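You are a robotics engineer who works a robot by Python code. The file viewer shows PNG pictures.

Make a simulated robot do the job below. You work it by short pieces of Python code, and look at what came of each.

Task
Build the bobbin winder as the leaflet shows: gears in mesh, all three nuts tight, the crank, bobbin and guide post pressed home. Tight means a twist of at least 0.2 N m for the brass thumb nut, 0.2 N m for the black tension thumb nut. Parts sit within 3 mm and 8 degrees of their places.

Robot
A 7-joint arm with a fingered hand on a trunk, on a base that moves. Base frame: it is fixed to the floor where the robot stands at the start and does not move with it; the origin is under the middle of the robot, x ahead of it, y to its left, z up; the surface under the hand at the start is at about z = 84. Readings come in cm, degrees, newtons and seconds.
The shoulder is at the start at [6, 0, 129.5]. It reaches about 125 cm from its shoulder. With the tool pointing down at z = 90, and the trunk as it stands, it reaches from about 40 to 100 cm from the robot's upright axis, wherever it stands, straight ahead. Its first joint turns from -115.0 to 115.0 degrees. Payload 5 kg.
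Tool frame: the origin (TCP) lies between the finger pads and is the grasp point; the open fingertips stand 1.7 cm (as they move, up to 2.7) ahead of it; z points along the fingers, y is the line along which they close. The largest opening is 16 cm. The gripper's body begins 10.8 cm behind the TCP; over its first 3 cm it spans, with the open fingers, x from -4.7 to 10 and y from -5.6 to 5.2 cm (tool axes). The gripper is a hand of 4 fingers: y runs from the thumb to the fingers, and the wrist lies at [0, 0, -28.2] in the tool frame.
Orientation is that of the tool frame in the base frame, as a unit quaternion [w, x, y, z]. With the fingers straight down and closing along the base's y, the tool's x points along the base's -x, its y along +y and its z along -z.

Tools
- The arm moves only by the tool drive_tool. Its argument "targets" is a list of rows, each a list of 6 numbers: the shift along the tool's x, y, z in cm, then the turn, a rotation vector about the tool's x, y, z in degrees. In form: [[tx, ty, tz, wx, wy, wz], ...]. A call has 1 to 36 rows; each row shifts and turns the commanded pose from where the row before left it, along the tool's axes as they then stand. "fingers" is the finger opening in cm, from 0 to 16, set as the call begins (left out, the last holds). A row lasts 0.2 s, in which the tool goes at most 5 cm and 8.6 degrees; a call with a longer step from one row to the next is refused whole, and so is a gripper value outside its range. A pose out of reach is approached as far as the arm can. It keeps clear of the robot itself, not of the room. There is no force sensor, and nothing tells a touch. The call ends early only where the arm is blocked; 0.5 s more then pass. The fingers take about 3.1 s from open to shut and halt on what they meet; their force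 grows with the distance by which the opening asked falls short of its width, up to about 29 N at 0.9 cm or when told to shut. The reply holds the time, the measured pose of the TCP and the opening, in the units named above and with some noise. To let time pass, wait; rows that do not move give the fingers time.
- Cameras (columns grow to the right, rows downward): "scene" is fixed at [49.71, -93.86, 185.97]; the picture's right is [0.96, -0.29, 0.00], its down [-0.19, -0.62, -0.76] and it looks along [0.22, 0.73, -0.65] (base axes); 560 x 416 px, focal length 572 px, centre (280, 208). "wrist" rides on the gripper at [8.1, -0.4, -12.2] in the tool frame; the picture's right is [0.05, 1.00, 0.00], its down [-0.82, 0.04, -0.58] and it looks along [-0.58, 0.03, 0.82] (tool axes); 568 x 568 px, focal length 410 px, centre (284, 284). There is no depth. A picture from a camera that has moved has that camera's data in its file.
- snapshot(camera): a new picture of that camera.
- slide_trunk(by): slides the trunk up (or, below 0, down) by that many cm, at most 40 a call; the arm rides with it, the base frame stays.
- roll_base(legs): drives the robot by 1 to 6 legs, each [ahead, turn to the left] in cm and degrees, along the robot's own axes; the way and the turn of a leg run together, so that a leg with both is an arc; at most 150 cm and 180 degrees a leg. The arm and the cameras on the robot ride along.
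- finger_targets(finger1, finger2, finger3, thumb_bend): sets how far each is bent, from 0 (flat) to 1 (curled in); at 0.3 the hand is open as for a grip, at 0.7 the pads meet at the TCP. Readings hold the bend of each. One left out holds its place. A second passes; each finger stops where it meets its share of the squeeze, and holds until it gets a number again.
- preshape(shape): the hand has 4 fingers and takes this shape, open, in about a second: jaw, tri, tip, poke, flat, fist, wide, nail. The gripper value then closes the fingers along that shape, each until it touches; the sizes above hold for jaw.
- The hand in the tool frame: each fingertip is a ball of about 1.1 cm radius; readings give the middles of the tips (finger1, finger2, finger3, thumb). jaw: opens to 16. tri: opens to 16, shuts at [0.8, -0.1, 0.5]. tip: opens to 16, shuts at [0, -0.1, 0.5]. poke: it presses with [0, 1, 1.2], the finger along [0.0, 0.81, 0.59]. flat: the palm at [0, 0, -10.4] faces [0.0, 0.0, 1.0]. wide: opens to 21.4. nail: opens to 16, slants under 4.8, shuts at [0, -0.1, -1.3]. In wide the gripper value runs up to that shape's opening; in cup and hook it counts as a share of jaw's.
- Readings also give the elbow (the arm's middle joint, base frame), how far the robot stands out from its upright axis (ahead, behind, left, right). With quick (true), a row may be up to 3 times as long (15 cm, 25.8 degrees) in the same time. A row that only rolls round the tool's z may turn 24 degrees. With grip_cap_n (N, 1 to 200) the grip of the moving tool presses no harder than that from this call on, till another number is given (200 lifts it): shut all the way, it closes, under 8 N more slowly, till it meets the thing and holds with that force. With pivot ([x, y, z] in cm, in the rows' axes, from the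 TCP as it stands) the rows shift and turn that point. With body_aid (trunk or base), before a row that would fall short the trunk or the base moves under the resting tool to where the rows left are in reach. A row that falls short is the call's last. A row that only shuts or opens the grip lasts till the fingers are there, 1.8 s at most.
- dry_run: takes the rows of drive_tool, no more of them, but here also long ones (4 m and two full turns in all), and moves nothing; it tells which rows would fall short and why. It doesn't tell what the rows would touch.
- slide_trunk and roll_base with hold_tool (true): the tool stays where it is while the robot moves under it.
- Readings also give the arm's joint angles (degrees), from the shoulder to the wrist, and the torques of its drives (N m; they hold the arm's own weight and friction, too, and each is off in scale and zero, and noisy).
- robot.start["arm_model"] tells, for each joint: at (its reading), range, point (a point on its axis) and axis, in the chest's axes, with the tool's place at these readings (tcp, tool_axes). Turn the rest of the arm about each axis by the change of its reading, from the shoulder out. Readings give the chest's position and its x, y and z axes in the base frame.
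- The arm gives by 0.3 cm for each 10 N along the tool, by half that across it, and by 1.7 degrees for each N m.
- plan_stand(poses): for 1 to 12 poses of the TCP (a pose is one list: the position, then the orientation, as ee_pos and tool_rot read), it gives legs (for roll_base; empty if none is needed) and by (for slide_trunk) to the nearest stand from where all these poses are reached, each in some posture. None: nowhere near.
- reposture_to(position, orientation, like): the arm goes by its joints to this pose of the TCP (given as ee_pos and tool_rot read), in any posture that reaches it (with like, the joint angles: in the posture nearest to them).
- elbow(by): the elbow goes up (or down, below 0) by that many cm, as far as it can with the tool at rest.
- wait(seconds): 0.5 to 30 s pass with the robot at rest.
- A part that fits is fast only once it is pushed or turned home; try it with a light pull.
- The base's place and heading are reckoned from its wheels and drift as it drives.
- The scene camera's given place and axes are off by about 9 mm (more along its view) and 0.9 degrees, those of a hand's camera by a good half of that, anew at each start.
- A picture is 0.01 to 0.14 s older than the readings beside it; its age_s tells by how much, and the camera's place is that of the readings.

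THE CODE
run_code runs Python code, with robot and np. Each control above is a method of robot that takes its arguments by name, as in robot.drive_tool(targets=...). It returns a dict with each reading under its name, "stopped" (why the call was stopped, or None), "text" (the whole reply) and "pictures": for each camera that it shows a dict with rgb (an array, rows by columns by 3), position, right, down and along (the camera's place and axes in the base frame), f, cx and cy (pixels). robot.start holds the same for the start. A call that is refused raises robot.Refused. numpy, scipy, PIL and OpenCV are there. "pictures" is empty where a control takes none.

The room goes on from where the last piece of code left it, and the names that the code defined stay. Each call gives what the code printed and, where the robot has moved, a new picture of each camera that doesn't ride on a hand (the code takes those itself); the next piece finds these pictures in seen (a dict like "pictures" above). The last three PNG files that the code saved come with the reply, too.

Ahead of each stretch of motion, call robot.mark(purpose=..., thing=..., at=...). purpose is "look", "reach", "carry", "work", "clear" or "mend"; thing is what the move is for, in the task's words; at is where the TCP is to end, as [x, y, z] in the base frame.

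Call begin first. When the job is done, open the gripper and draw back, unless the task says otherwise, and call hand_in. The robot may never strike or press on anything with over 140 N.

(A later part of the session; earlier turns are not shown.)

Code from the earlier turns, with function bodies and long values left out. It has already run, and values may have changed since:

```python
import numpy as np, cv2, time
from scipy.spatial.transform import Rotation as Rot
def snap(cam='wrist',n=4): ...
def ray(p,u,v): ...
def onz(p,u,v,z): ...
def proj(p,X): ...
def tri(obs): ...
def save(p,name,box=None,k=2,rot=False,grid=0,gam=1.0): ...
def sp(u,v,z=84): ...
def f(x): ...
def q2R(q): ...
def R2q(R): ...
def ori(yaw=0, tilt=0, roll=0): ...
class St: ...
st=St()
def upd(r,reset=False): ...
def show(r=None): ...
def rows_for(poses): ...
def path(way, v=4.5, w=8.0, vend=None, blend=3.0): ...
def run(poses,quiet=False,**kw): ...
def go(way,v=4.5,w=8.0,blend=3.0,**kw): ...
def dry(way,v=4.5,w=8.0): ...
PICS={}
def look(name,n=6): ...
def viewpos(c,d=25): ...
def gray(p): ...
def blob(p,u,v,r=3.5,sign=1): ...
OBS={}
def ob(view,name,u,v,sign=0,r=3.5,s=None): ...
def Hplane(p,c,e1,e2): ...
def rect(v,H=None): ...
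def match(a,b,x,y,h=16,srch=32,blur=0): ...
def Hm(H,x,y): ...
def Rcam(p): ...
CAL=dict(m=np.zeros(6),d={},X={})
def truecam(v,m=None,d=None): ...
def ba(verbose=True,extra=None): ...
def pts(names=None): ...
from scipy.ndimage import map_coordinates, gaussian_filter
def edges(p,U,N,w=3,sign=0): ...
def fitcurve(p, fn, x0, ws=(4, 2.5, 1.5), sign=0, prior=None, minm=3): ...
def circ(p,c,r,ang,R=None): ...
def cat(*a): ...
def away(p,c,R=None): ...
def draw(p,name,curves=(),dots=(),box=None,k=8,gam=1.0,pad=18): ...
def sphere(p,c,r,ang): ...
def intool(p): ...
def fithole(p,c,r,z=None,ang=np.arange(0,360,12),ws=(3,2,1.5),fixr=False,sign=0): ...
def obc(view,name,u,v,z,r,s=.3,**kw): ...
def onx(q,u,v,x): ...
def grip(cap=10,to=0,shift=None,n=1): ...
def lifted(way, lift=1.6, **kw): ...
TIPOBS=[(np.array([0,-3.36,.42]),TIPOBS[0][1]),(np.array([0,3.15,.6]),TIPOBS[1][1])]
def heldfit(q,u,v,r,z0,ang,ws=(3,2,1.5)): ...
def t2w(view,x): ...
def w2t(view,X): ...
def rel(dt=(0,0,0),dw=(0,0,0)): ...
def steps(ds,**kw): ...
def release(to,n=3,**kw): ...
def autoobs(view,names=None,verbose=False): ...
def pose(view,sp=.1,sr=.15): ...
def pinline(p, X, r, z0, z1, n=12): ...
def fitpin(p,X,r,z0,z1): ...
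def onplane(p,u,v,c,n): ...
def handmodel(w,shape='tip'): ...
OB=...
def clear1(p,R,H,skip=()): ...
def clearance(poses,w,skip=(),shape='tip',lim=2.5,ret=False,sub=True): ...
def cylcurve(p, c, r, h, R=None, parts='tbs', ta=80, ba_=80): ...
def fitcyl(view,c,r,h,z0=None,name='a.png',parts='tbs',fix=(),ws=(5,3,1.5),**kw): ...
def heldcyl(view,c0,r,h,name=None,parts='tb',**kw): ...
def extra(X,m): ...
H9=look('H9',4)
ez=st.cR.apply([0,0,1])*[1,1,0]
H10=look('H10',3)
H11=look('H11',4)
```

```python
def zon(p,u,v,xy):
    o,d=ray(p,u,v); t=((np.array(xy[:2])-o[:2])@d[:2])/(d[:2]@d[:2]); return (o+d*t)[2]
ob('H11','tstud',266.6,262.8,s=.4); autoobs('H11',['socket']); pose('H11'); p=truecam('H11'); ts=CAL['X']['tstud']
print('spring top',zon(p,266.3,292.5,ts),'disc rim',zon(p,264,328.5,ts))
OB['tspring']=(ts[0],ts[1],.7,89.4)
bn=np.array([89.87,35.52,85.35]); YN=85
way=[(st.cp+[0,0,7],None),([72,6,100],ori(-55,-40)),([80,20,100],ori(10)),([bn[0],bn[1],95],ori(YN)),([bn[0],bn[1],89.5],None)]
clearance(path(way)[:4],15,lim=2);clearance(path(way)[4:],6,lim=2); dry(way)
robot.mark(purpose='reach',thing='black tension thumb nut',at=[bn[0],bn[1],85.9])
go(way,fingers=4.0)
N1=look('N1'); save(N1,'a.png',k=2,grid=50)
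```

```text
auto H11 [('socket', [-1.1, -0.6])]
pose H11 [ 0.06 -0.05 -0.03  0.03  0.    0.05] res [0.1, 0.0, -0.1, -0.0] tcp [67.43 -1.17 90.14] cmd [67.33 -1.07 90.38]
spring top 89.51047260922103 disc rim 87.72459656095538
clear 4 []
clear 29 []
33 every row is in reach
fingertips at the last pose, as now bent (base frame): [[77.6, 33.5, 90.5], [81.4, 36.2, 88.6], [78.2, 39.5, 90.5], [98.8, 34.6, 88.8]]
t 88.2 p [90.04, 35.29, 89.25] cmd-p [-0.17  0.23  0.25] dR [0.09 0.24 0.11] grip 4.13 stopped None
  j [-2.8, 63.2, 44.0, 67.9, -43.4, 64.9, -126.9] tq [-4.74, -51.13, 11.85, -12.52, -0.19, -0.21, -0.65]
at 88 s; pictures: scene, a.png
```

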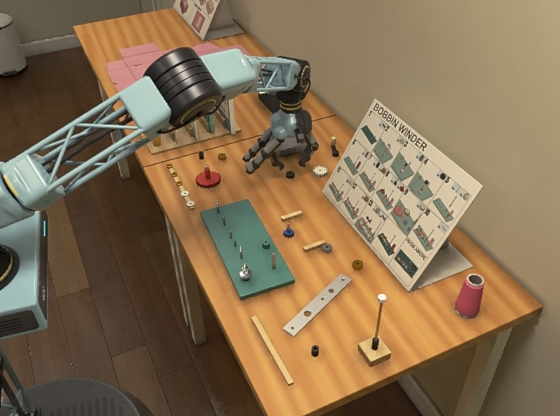

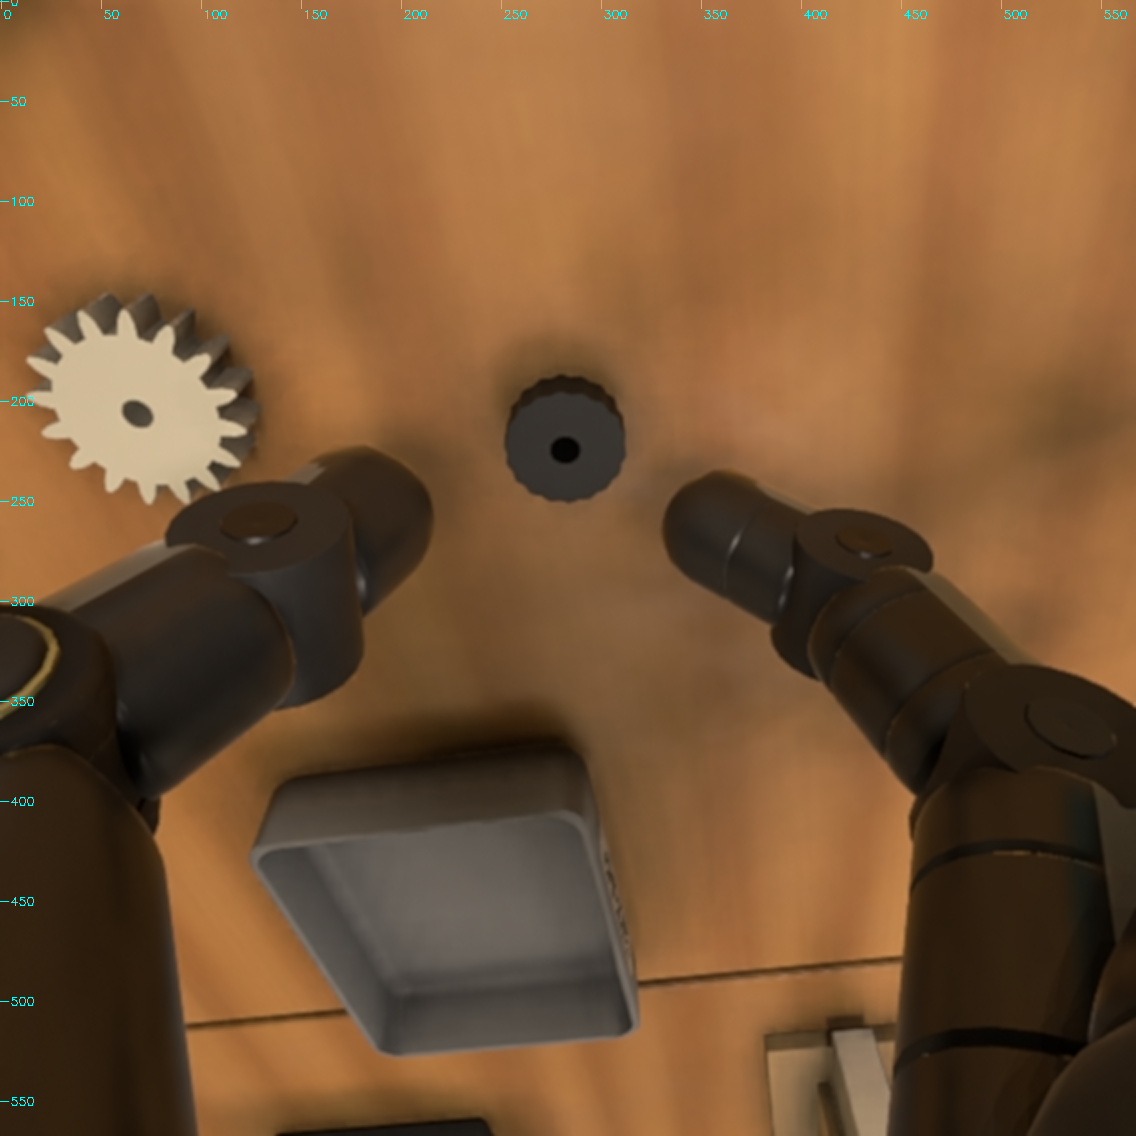

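```python
q=intool(N1); print([onz(q,*uv,c[2]) for c,uv in TIPOBS])
obc('N1','black',282.3,224.6,85.35,.3); obc('N1','idler',68.3,206.3,85.25,.3); ob('H8','black',297.5,112.8,s=.5)
ba(False,extra); pts(['black','idler']); print(CAL['d']['N1'])
bn=CAL['X']['black']; x=fitcyl('N1',bn,1.25,1.1,z0=bn[2]-1.1,name=None,ws=(3,2,1.5))
def descend(dxy,zc,first=.5,**kw):
    # sideways first, then an eased way down to the commanded height zc
    dz=zc-st.cp[2]; n=max(2,int(np.ceil(abs(dz)/.75))+1)
    wt=np.minimum(1,np.minimum((np.arange(n)+1)/2.,(n-np.arange(n))/2.5)); wt/=wt.sum()
    d=np.r_[dxy[:2],0.]
    return steps([d*(.7 if i==0 else .3 if i==1 else 0)+[0,0,dz*wt[i]] for i in range(n)],**kw)
PIN=np.array([-.03,0,.5])
d=bn-t2w('N1',PIN); print(d)
descend(d*.8,86.15)
N2=look('N2'); q=intool(N2); C,rr,E,res=fithole(q,onz(q,275,262,.55),.3); print(C,rr,res,proj(q,C))
draw(N2,'a.png',[],[E],box=(190,200,360,320),k=6,gam=.7)
```

```text
[array([-0.  , -3.43,  0.42]), array([0.02, 3.1 , 0.6 ])]
N1 black [282.19 224.67] [89.76 35.62 85.35] r 0.313 res 0.03
N1 idler [ 68.34 206.61] [98.8  34.52 85.25] r 0.311 res 0.03
black [89.76 35.51 85.48] [0.04 0.04 0.06]
idler [98.81 34.47 85.24] [0.07 0.05 0.08]
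[ 0.01 -0.03 -0.   -0.01  0.   -0.03]
cyl N1 [89.77, 35.614, 1.341, 0.813] res 0.25
[-0.22  0.19 -3.38]
t 89.7 p [89.96, 35.65, 85.93] cmd-p [-0.26  0.02  0.22] dR [0.09 0.24 0.11] grip 4.13 stopped None
  j [-3.5, 65.1, 42.8, 68.0, -44.2, 62.6, -126.2] tq [-4.29, -53.22, 12.53, -12.48, -0.2, -0.17, -0.51]
[0.07 0.09 0.55] 0.31521184020883913 0.03833982889426419 [278.27 260.27]
at 90 s; pictures: scene, a.png
```

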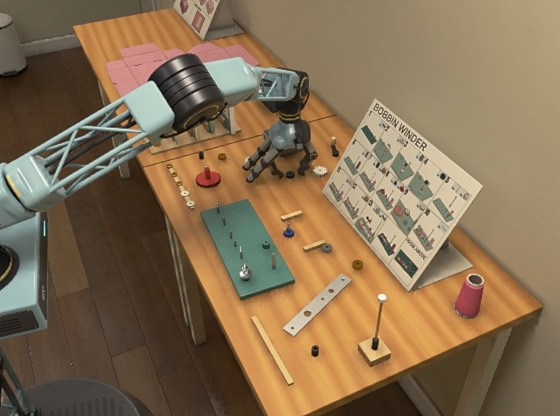

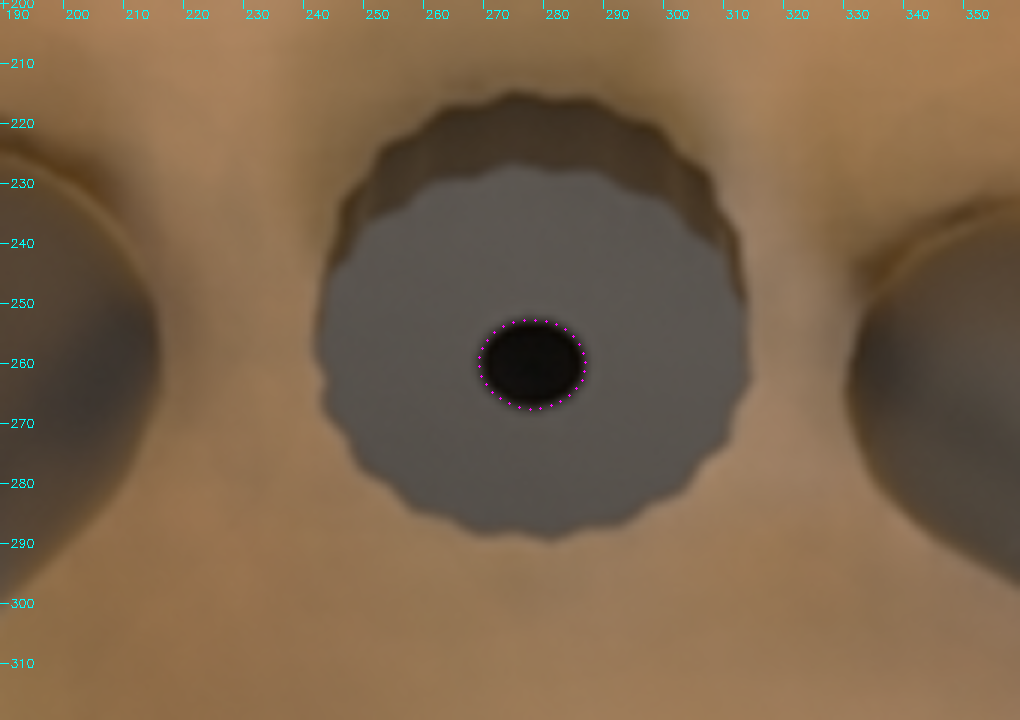

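```python
steps([st.cR.apply([.04,.03,.12])],quiet=False)
grip(10)
N3=look('N3'); q=intool(N3); C,rr,E,res=fithole(q,onz(q,274,262,.5),.31); print(C,rr,res,proj(q,C))
draw(N3,'a.png',[],[E],box=(190,200,360,320),k=6,gam=.7)
```

```text
t 90.2 p [90.04, 35.44, 85.87] cmd-p [-0.38  0.2   0.16] dR [-0.07  0.25  0.11] grip 4.13 stopped None
  j [-3.4, 65.1, 42.8, 68.2, -44.2, 62.4, -126.1] tq [-3.72, -52.63, 12.88, -11.5, 0.15, -0.09, -0.79]
t 91.3 p [90.04, 35.44, 85.87] cmd-p [-0.38  0.2   0.16] dR [-0.07  0.25  0.11] grip 2.34 stopped None
  j [-3.4, 65.1, 42.8, 68.2, -44.2, 62.4, -126.2] tq [-3.45, -51.94, 11.94, -10.69, -0.06, -0.16, -0.72]
  tips [[2.95, 12.46, -1.5], [-0.04, 2.1, 0.58], [-3.0, 12.46, -1.51], [0.0, -2.41, 0.36]] [0.02, 0.65, 0.01, 0.64]
[-0.04 -0.05  0.5 ] 0.31732480464539403 0.04109707201540687 [274.05 263.48]
at 91 s; pictures: scene, a.png
```

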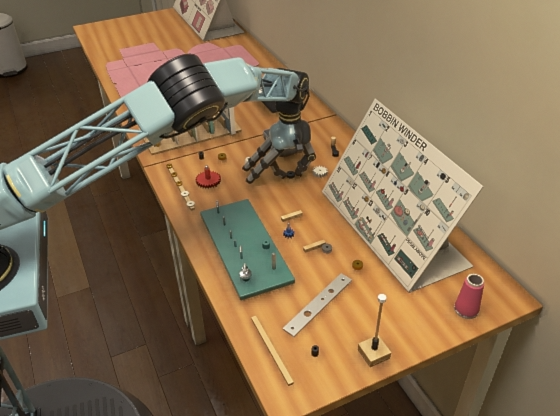

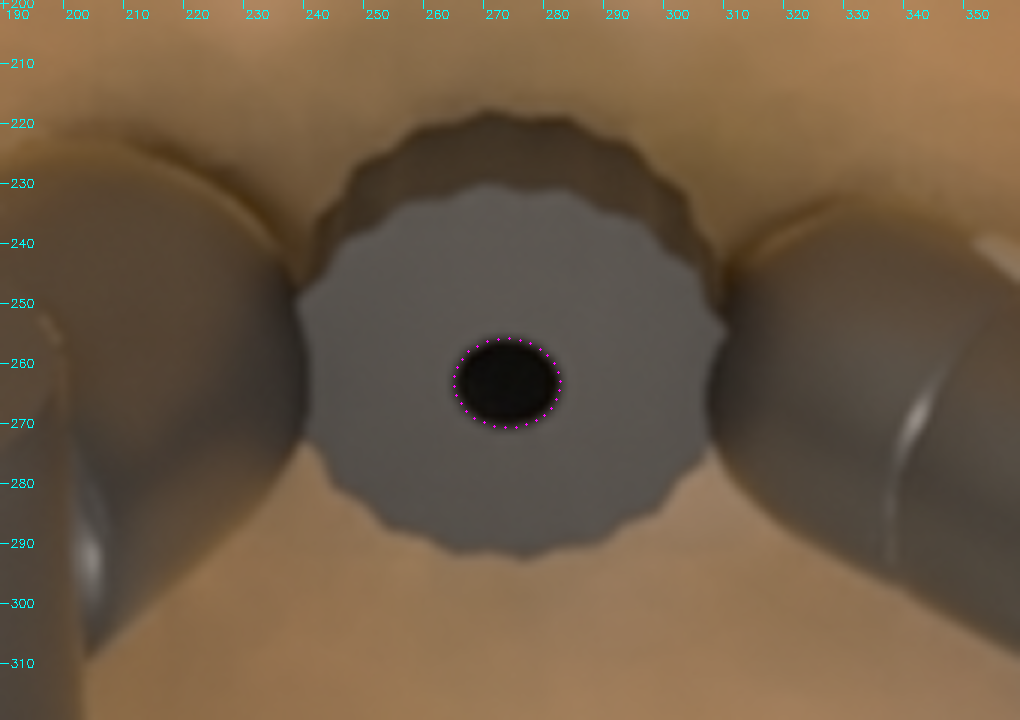

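```python
del OB['black']
ts=CAL['X']['tstud']
way=[([89,33,95.5],None),([ts[0]+.5,ts[1]+1,96.5],None),([ts[0]-.1,ts[1]+.1,93.3],None)]
clearance(path(way),2.4,lim=1.5,skip=['table']); dry(way)
robot.mark(purpose='carry',thing='black tension thumb nut',at=[ts[0],ts[1],92])
lifted(way)
N4=look('N4'); save(N4,'a.png',k=2,grid=50)
```

```text
clear 13 []
13 every row is in reach
fingertips at the last pose, as now bent (base frame): [[54.2, -3.3, 94.5], [64.8, -1.2, 92.5], [54.7, 2.7, 94.5], [69.3, -1.7, 92.7]]
t 94.8 p [66.94, -1.55, 93.1] cmd-p [-0.14  0.21  0.2 ] dR [-0.07  0.25  0.11] grip 2.19 stopped None
  j [42.4, 35.2, 50.2, 122.3, -42.1, 41.3, -139.0] tq [-3.95, -30.53, 8.26, -10.84, 0.09, -0.07, -0.6]
at 95 s; pictures: scene, a.png
```

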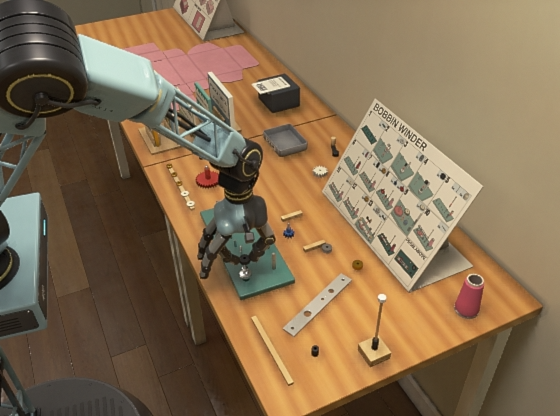

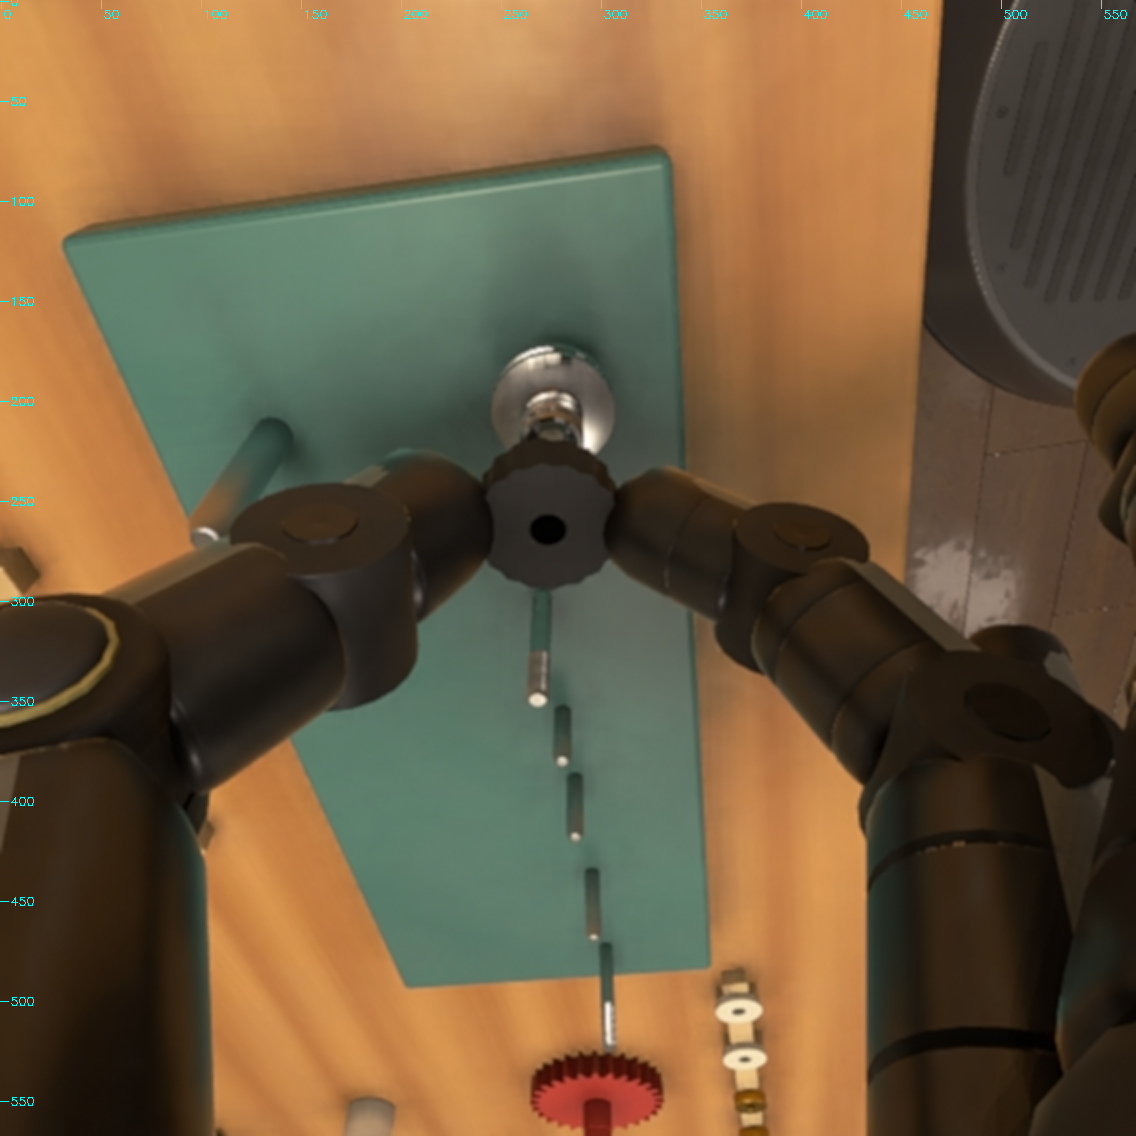

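```python
for n,(u,v,sg) in dict(studR=(268.6,349.3,1),ax3=(280.8,380.3,1),ax2=(287.3,418,1),ax1=(296.8,468.3,1),cFL=(354.3,483.3,0),cBL=(203,493.3,0),ww1=(369,505.3,-1),ww2=(372.3,529.3,-1),conepin=(102.5,269,0)).items(): ob('N4',n,u,v,sg,r=3.5,s=.4 if sg else .9)
pose('N4'); p=truecam('N4')
C,rr,E,res=fithole(p,np.r_[ts[:2],87.72],1.4,ang=away(p,ts)+np.r_[60:100:4,-100:-60:4]); print('disc',C,rr,res,ts)
def heldnut(view,r=1.29,h=1.0,zt=.5,rh=.315,name='a.png'):
    q=intool(PICS[view]); C,rr,E,res=fithole(q,onz(q,274,263.5,zt),rh); 
    # far arc of the top, near arcs of top and foot -> depth and lean
    def fn(x):
        R=Rot.from_rotvec([x[3],x[4],0]); c=x[:3]; ax=R.apply([0,0,1.])
        return cat(circ(q,c,rh,np.arange(0,360,12),R),circ(q,c,r,180+np.arange(-60,61,2.5),R),circ(q,c,r,np.arange(-55,56,2.5),R),circ(q,c+ax*h,r,np.arange(-50,51,2.5),R))
    x,E,res=fitcurve(q,fn,[*C,0,0],ws=(3,2,2),prior=lambda x:[(x[2]-zt)/.15],minm=1.5)
    R=Rot.from_rotvec([x[3],x[4],0]); foot=x[:3]+R.apply([0,0,h]); print(view,'hole',C,round(rr,3),'top',x[:3],'lean deg',np.degrees(x[3:]),'foot',foot,'res',round(res,2))
    if name: draw(q,name,[fn(x)[0]],[E],k=9,gam=.6)
    return x[:3],foot
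heldnut('N3',name=None); top,foot=heldnut('N4'); print(t2w('N4',foot),t2w('N4',top))
```

```text
pose N4 [0.01 0.03 0.01 0.12 0.03 0.02] res [-0.0, -0.6, 0.2, 0.1, -0.1, 0.2, 0.0, 0.1, -1.0, -0.7, 0.4, -0.6, 0.0, 0.2, 0.1, 0.1, 0.0, 1.0] tcp [66.85 -1.45 93.15] cmd [66.8  -1.34 93.3 ]
disc [66.92 -1.35 87.72] 1.4109585531862487 0.06262987923648962 [66.9  -1.44 90.81]
N3 hole [-0.04 -0.05  0.5 ] 0.317 top [ 0.01 -0.05  0.43] lean deg [ 0.   -0.84] foot [-0.   -0.05  1.43] res 0.3
N4 hole [-0.09 -0.07  0.5 ] 0.319 top [ 0.02 -0.07  0.34] lean deg [ 2.02 -0.5 ] foot [ 0.01 -0.11  1.33] res 0.3
[66.96 -1.47 91.81] [66.92 -1.48 92.81]
at 95 s; pictures: a.png
```

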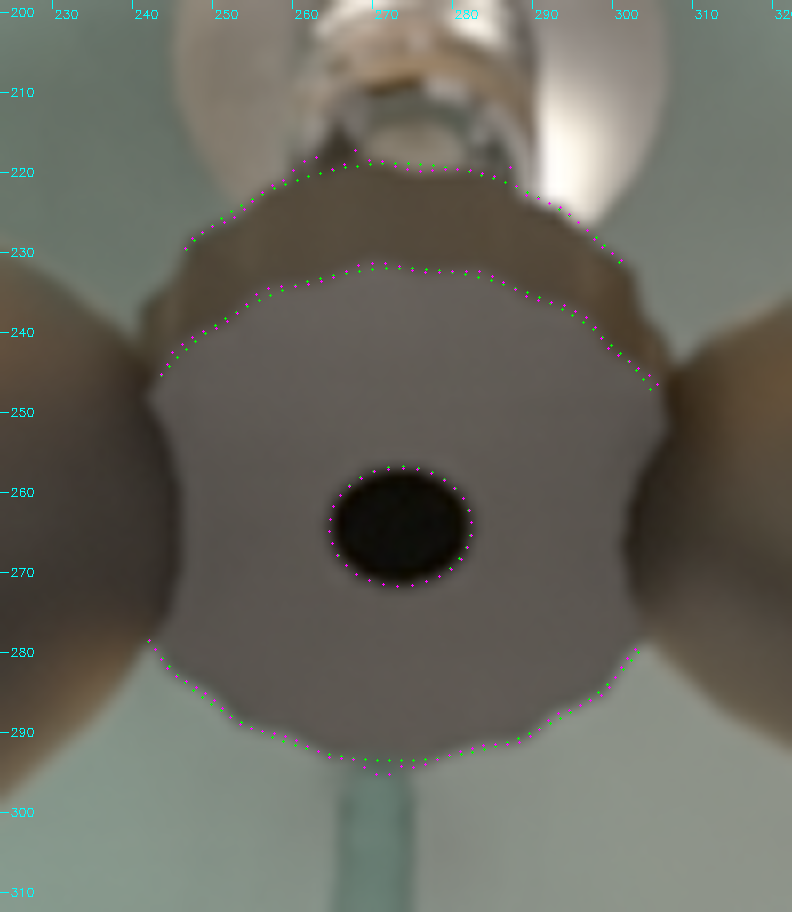

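```python
steps([[-.02,.03,-.25],[0,0,-.35],[0,0,-.3],[0,0,-.2],[0,0,-.15],[0,0,-.15]])
def pinobs(view,names=('studR','ax3','ax2','ax1'),r=3.5,sp=.1):
    p=truecam(view); g=gaussian_filter(gray(p),1.0)
    for n in names:
        uv=proj(p,CAL['X'][n]); u0,v0=int(round(uv[0])),int(round(uv[1]))
        if not(8<u0<560 and 8<v0<560): continue
        w=g[v0-5:v0+6,u0-5:u0+6]; j,i=np.unravel_index(w.argmax(),w.shape)
        if w.max()-np.median(w)<15: continue
        u,v=blob(p,u0-5+i,v0-5+j,r); OBS[(view,n)]=(u,v,.5)
    pose(view,sp)
N5=look('N5'); pinobs('N5'); top,foot=heldnut('N5'); print(t2w('N5',foot),t2w('N5',top))
```

```text
t 96.4 p [66.96, -1.45, 91.62] cmd-p [-0.18  0.14  0.28] dR [0.09 0.24 0.11] grip 2.2 stopped None
  j [40.9, 36.3, 48.5, 122.6, -43.7, 40.1, -137.5] tq [-4.71, -32.22, 10.76, -9.71, 0.48, -0.42, -0.61]
pose N5 [-0.05  0.01  0.04  0.08  0.   -0.01] res [0.1, -0.3, 0.1, 0.4, -0.3, 0.1, 0.1, -0.0] tcp [66.83 -1.47 91.76] cmd [66.78 -1.31 91.9 ]
N5 hole [-0.05 -0.08  0.5 ] 0.321 top [ 0.06 -0.09  0.33] lean deg [ 0.36 -0.5 ] foot [ 0.06 -0.09  1.33] res 0.29
[66.92 -1.54 90.42] [66.91 -1.54 91.42]
at 96 s; pictures: scene, a.png
```

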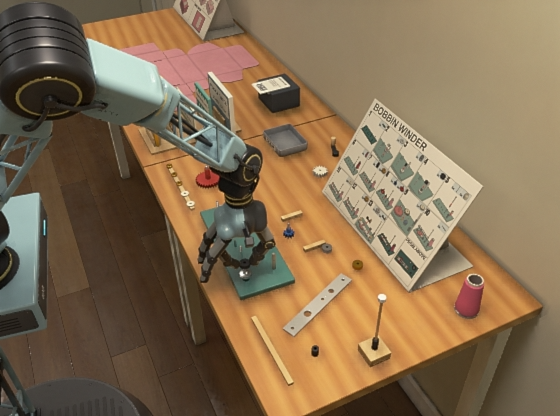

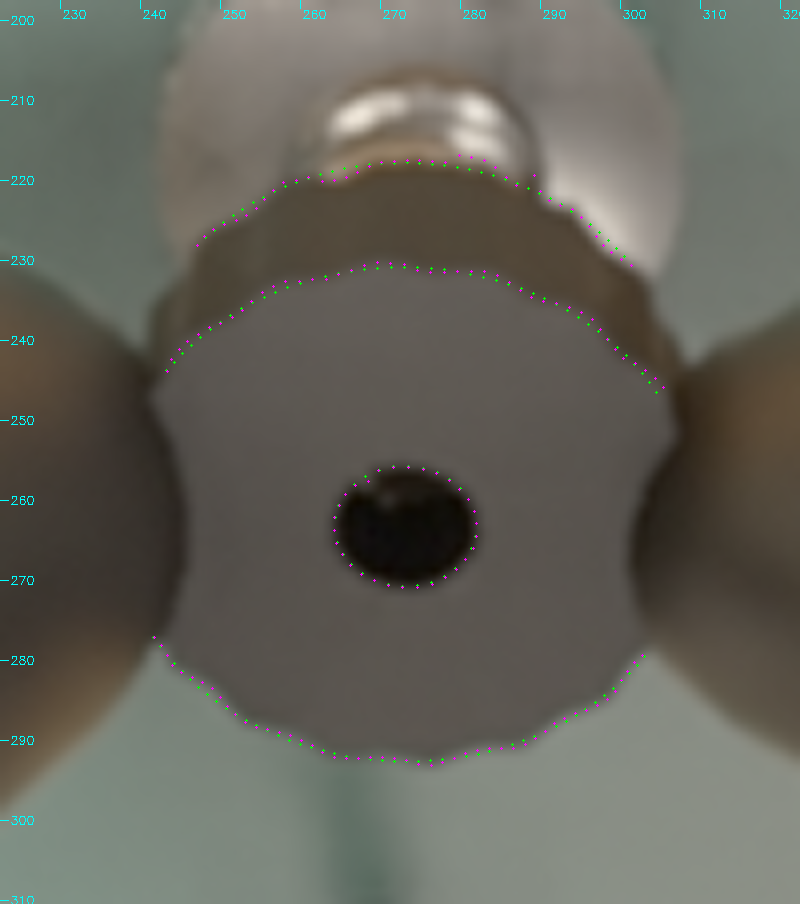

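```python
steps([[0,.02,-.15],[0,0,-.15],[0,0,-.15]])
N6=look('N6'); pinobs('N6'); top,foot=heldnut('N6'); print(t2w('N6',foot),t2w('N6',top))
```

```text
t 97.2 p [66.94, -1.53, 91.61] cmd-p [-0.16  0.24 -0.16] dR [-0.07  0.25  0.11] grip 2.21 stopped None
  j [40.8, 36.5, 48.3, 122.5, -43.9, 39.9, -137.4] tq [-5.4, -28.22, 8.21, -7.74, 0.1, -0.63, -0.61]
pose N6 [-0.04 -0.02  0.04  0.1   0.01  0.02] res [-0.0, -0.5, 0.2, 0.4, -0.2, 0.2, 0.1, 0.0] tcp [66.83 -1.42 91.58] cmd [66.78 -1.29 91.45]
N6 hole [-0.13 -0.08  0.5 ] 0.326 top [ 0.07 -0.09  0.2 ] lean deg [ 0.26 -0.44] foot [ 0.06 -0.09  1.2 ] res 0.31
[66.92 -1.49 90.38] [66.91 -1.49 91.38]
at 97 s; pictures: scene, a.png
```

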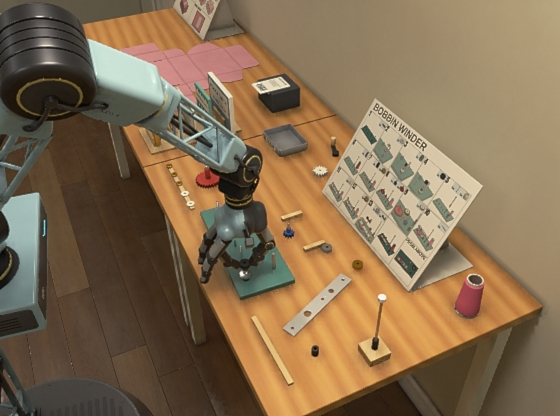

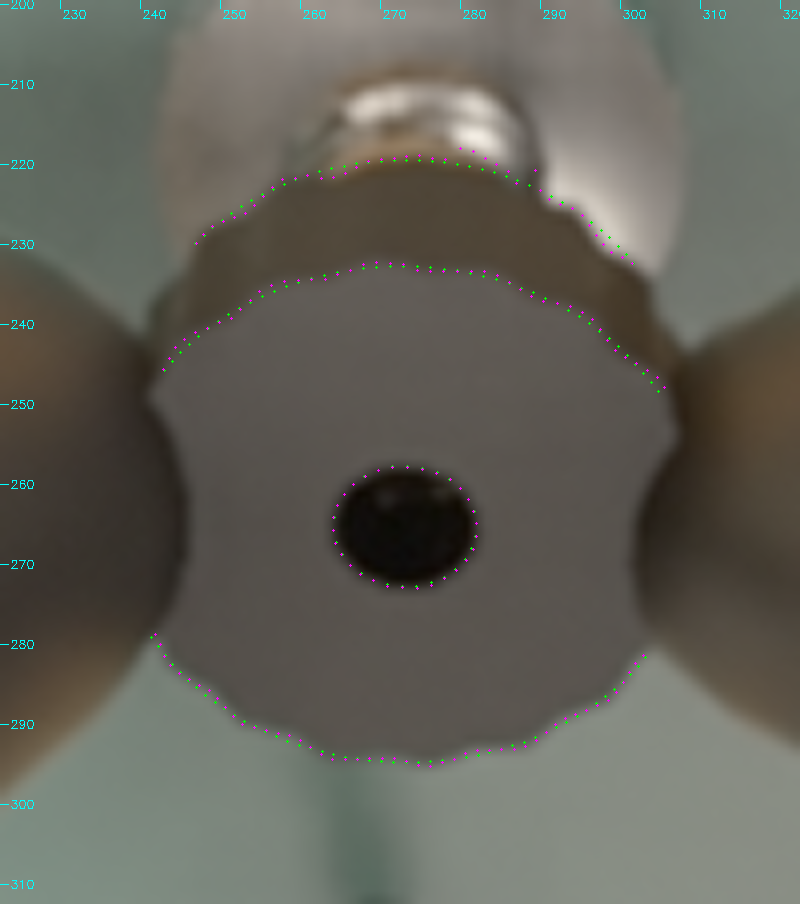

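```python
def yawof(R): x=R.apply([-1,0,0]); return np.degrees(np.arctan2(x[1],x[0]))
def turn(deg,dz=0,piv=(0,0,0),step=22,ease=True,**kw):
    # deg>0: clockwise seen from above, about the upright axis through piv (tool frame)
    c=st.cp+st.cR.apply(piv); n=int(np.ceil(abs(deg)/step))+(1 if ease else 0)
    wt=np.ones(n); 
    if ease and n>2: wt[0]=wt[-1]=.5
    f=np.cumsum(wt)/wt.sum(); ps=[]
    for t in f:
        D=Rot.from_euler('z',-deg*t,degrees=True); ps.append((c+D.apply(st.cp-c)+[0,0,dz*t],D*st.cR))
    return run(ps,**kw)
robot.mark(purpose='work',thing='black tension thumb nut',at=[66.9,-1.45,90.6])
try: turn(120,dz=-.05,piv=(.05,-.09,0))
except robot.Refused as e_: print('refused',e_)
N7=look('N7'); autoobs('N7'); pinobs('N7',('conepin','studR'),r=6); top,foot=heldnut('N7',zt=.3); print(t2w('N7',foot),t2w('N7',top)); save(N7,'b.png',k=2,grid=50)
```

```text
t 99.1 p [67.02, -1.39, 91.57] cmd-p [-0.06  0.09 -0.17] dR [0.14 0.44 0.28] grip 2.3 stopped None
  j [16.9, 28.1, 18.3, 122.5, -16.7, 31.3, -41.0] tq [-2.74, -29.21, 2.0, -8.8, -0.25, -0.42, -0.82]
auto N7 [('socket', [1.4, -1.3]), ('plBig', [-0.7, -0.5]), ('plBl', [-0.3, -0.3]), ('plId', [-0.4, -0.4])]
pose N7 [ 0.13 -0.04 -0.03 -0.09  0.14  0.04] res [-0.4, -0.3, 0.0, -0.3, -0.0, 0.1, -0.0, -0.0, 1.1, 1.9] tcp [67.02 -1.38 91.47] cmd [66.96 -1.3  91.4 ]
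N7 hole [-0.05 -0.09  0.3 ] 0.333 top [ 0.01 -0.09  0.22] lean deg [-0.05 -0.46] foot [-0.   -0.09  1.22] res 0.42
[66.98 -1.46 90.25] [66.97 -1.45 91.25]
at 99 s; pictures: scene, a.png, b.png
```

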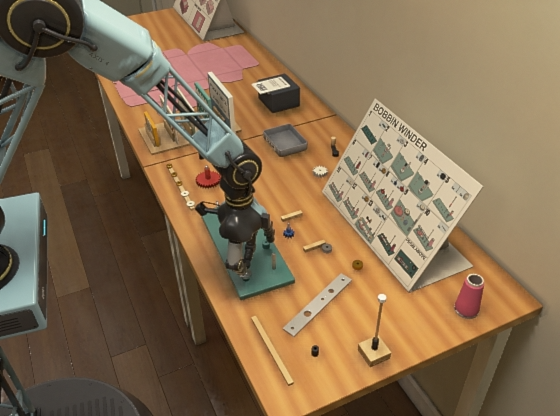

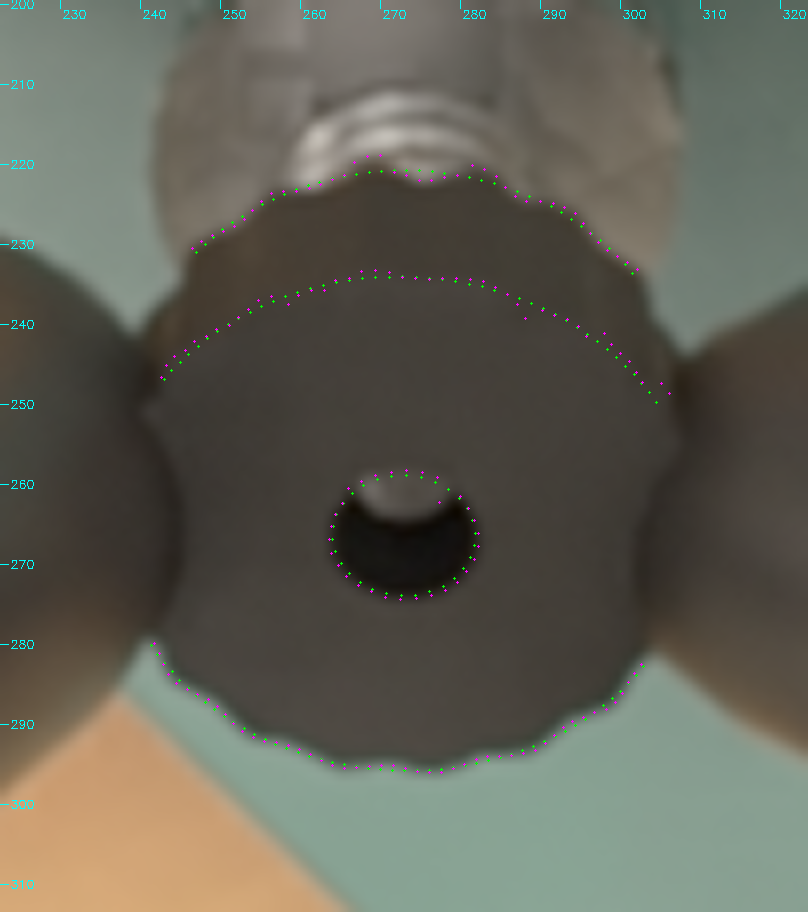

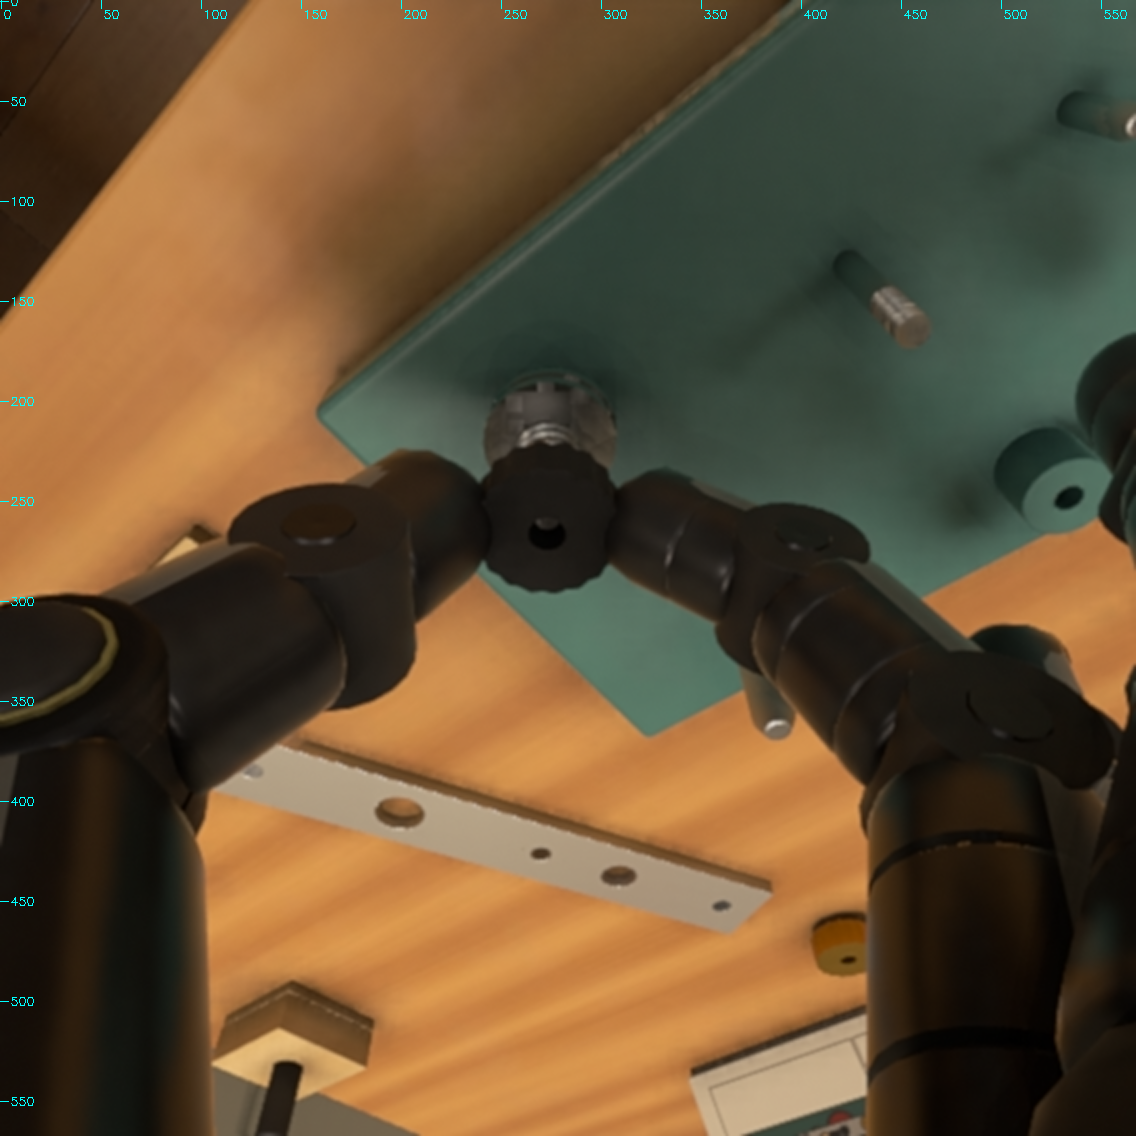

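```python
print([k for k in st.r if 'turn' in k],[st.r[k] for k in st.r if 'turn' in k])
turn(220,dz=-.1,piv=(.02,-.09,0))
print([st.r[k] for k in st.r if 'turn' in k],yawof(st.cR))
N8=look('N8'); top,foot=heldnut('N8',zt=.25); print(t2w('N8',foot),t2w('N8',top))
save(np.hstack([PICS[v]['rgb'][250:285,255:292] for v in ('N6','N7','N8')]),'b.png',k=12,gam=.5,grid=5)
```

```text
["joints allow a turn about the tool's z of"] [[290.0, -170.0]]
t 101.6 p [66.96, -1.58, 91.35] cmd-p [-0.16  0.21 -0.05] dR [-0.22  0.46 -0.11] grip 2.3 stopped None
  j [-29.2, 32.1, -37.2, 122.7, 34.3, 35.3, 132.4] tq [-3.63, -28.26, -4.18, -8.67, -0.01, -0.37, -0.68]
[[70.0, -360.0]] 105.00000000000001
N8 hole [ 0.12 -0.1   0.25] 0.166 top [ 0.01 -0.11  0.11] lean deg [-0.57 -1.01] foot [-0.01 -0.1   1.11] res 0.35
[66.86 -1.45 90.31] [66.86 -1.47 91.31]
at 102 s; pictures: scene, a.png, b.png
```

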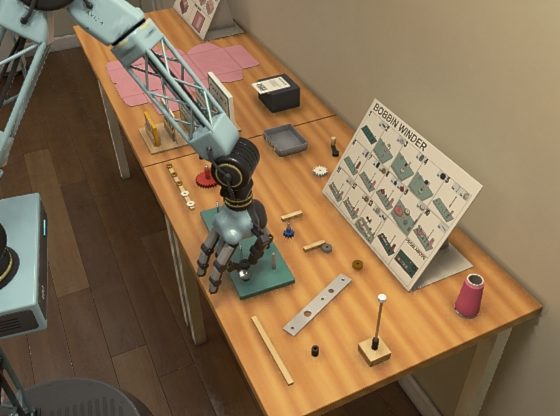

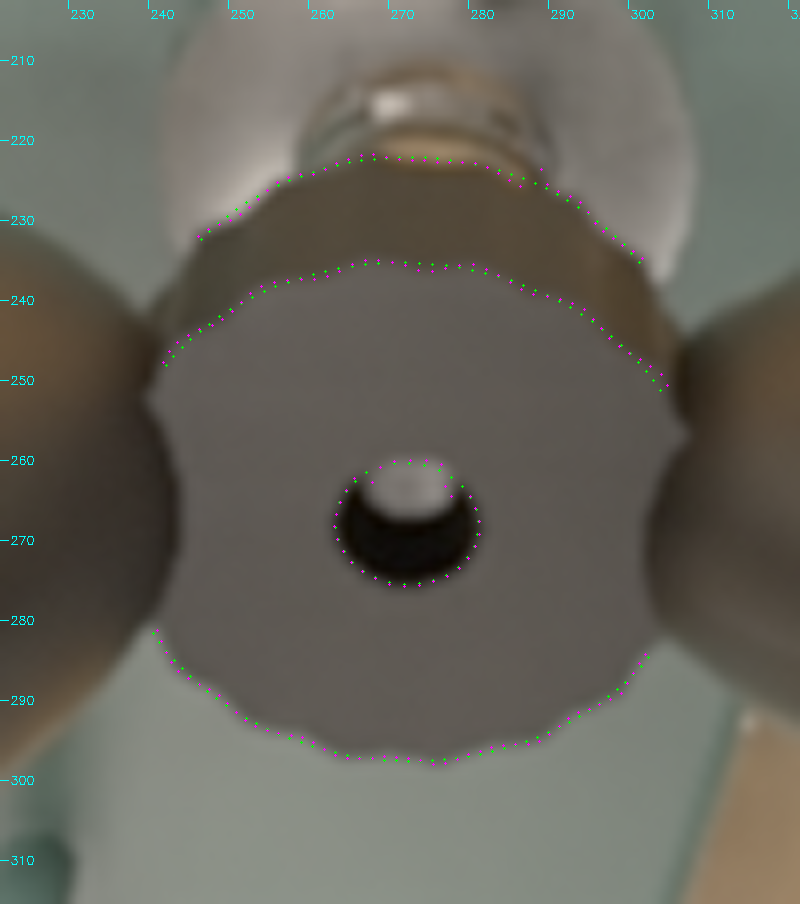

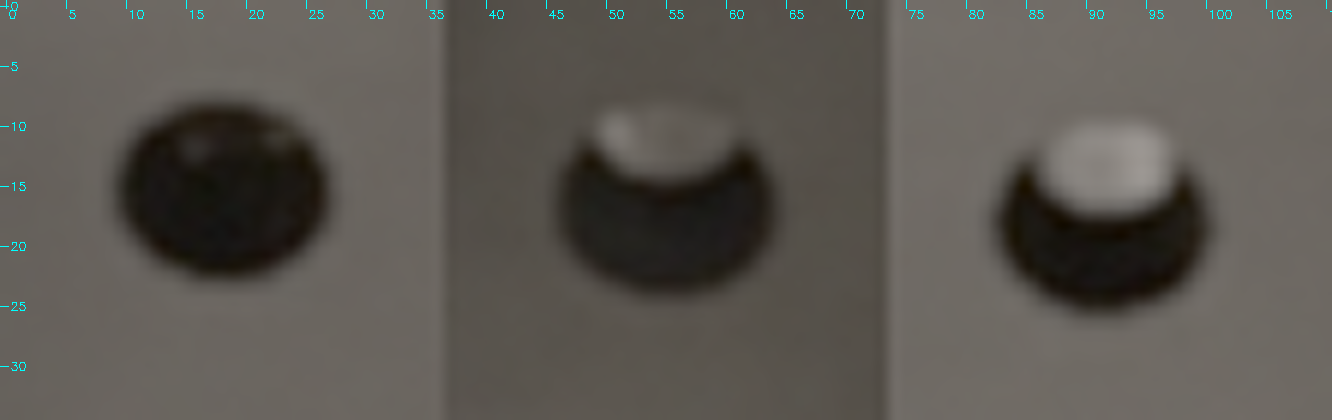

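```python
AX=np.array([66.76,-1.27]); 
def rewind(deg,z,opening=3.5,ax=None):
    # open, and turn back round the nut while the fingers part
    run([(st.cp.copy(),st.cR)]*2,fingers=opening,quiet=True)
    n=int(np.ceil(deg/23.5))+1; wt=np.ones(n); wt[0]=wt[-1]=.5; f=np.cumsum(wt)/wt.sum(); tgt=np.r_[AX if ax is None else ax,z]
    return run([(st.cp+(tgt-st.cp)*min(1,t*3),Rot.from_euler('z',deg*t,degrees=True)*st.cR) for t in f],quiet=True)
def close(cap,n=3): return run([(st.cp.copy(),st.cR)]*n,fingers=0,grip_cap_n=cap,quiet=True)
rewind(370,91.45); show()
N9=look('N9',3); top,foot=heldnut('N9',zt=.15,name='a.png')
```

```text
t 107.3 p [67.03, -1.42, 91.21] cmd-p [-0.27  0.15  0.24] dR [ 0.16  0.04 -0.07] grip 3.48 stopped None
  j [45.4, 40.4, 54.9, 122.6, -50.4, 43.6, -162.1] tq [-2.75, -31.26, 10.67, -9.07, 0.15, -0.09, -0.6]
N9 hole [ 0.02 -0.04  0.15] 0.326 top [ 0.1  -0.04  0.03] lean deg [-0.59 -1.62] foot [ 0.07 -0.03  1.03] res 0.36
at 107 s; pictures: scene, a.png
```

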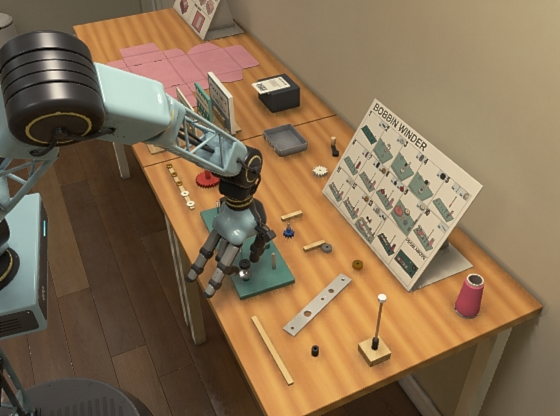

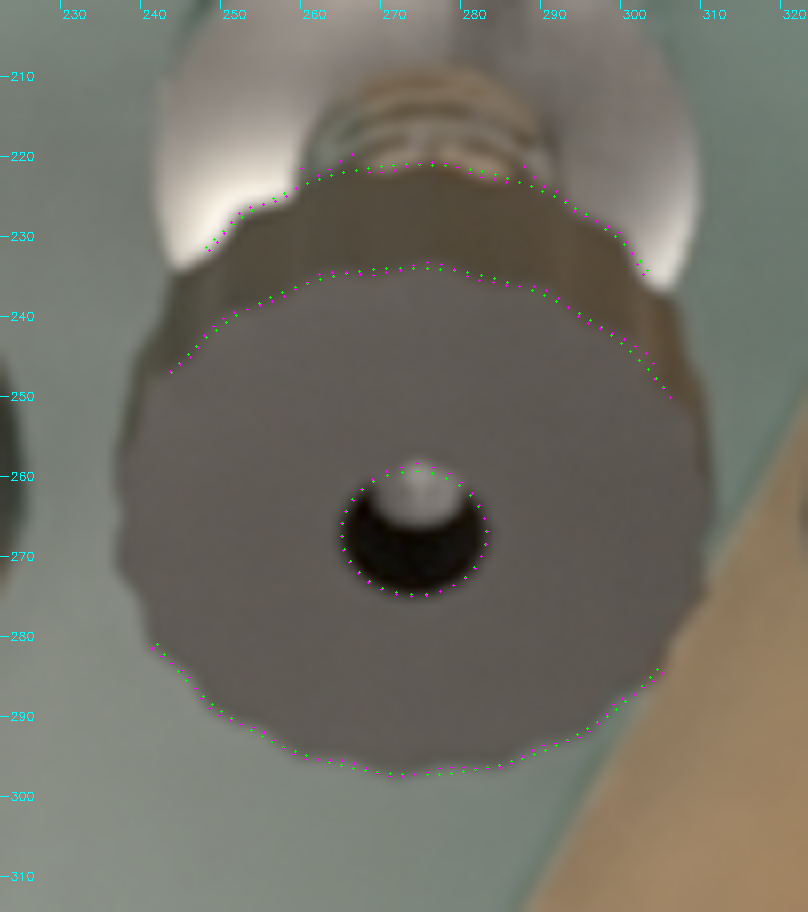

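```python
def crops(views,name='b.png',box=(235,205,315,305),k=5,gam=.55): save(np.hstack([PICS[v]['rgb'][box[1]:box[3],box[0]:box[2]] for v in views]),name,k=k,gam=gam,grid=10)
close(10); turn(400,dz=-.18,piv=(.03,-.05,0),step=23.5); look('N10',3)
rewind(400,st.cp[2]); close(10); turn(400,dz=-.18,piv=(.03,-.05,0),step=23.5); look('N11',3)
crops(['N9','N10','N11'])
```

```text
t 113.6 p [67.04, -1.32, 91.1] cmd-p [-0.26  0.09  0.17] dR [-0.17  0.59  0.69] grip 2.15 stopped None
  j [-34.8, 35.0, -44.2, 122.8, 41.2, 37.5, 157.3] tq [-4.77, -31.4, -6.5, -8.71, 0.28, 0.51, -0.65]
t 125.8 p [67.07, -1.32, 90.91] cmd-p [-0.29  0.09  0.18] dR [0.02 0.16 0.53] grip 2.17 stopped None
  j [-35.0, 35.3, -44.4, 122.6, 41.3, 37.8, 157.2] tq [-3.45, -31.97, -6.34, -8.99, -0.06, 0.42, -0.62]
at 126 s; pictures: scene, b.png
```

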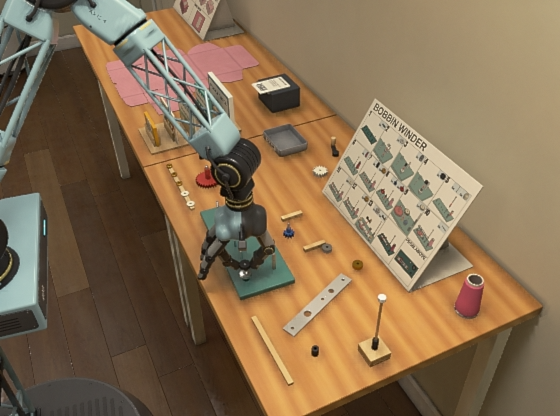

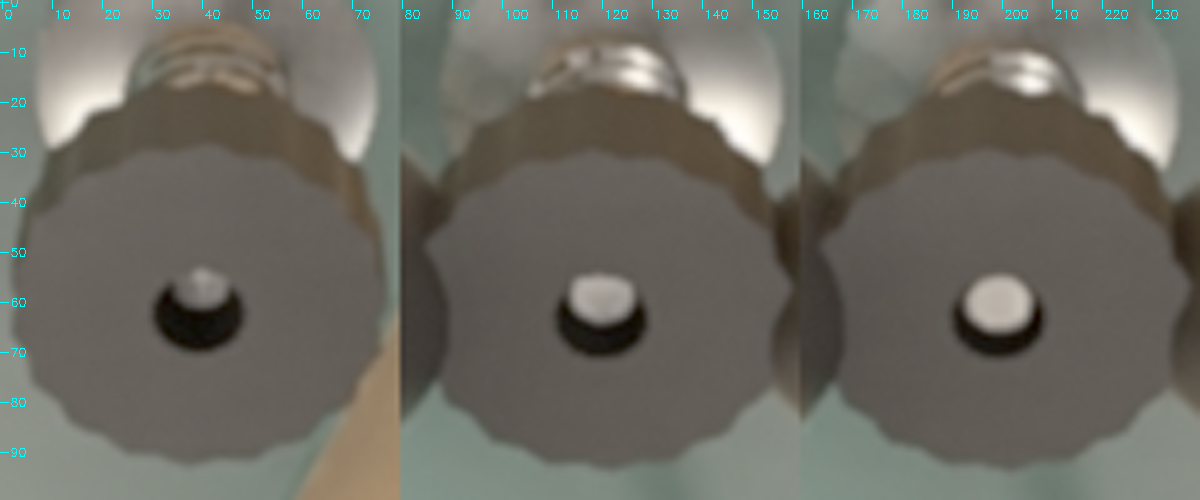

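```python
for nm in ('N12','N13'):
    rewind(400,st.cp[2]+.02); close(10); turn(400,dz=-.14,piv=(.03,-.05,0),step=23.5); look(nm,3)
crops(['N11','N12','N13'])
```

```text
t 138.0 p [66.91, -1.22, 90.81] cmd-p [-0.13 -0.01  0.16] dR [ 0.02  0.16 -0.05] grip 1.9 stopped None
  j [-34.9, 35.5, -44.1, 122.5, 41.1, 37.7, 156.9] tq [-1.82, -31.05, -7.93, -9.74, -0.19, -0.47, -0.26]
t 150.4 p [67.02, -1.06, 90.63] cmd-p [-0.24 -0.17  0.22] dR [-0.05  0.25  0.11] grip 2.06 stopped None
  j [-34.6, 35.5, -43.6, 122.6, 41.5, 37.4, 156.9] tq [-2.03, -30.46, -8.11, -9.43, -0.41, -0.75, -0.41]
at 150 s; pictures: scene, b.png
```

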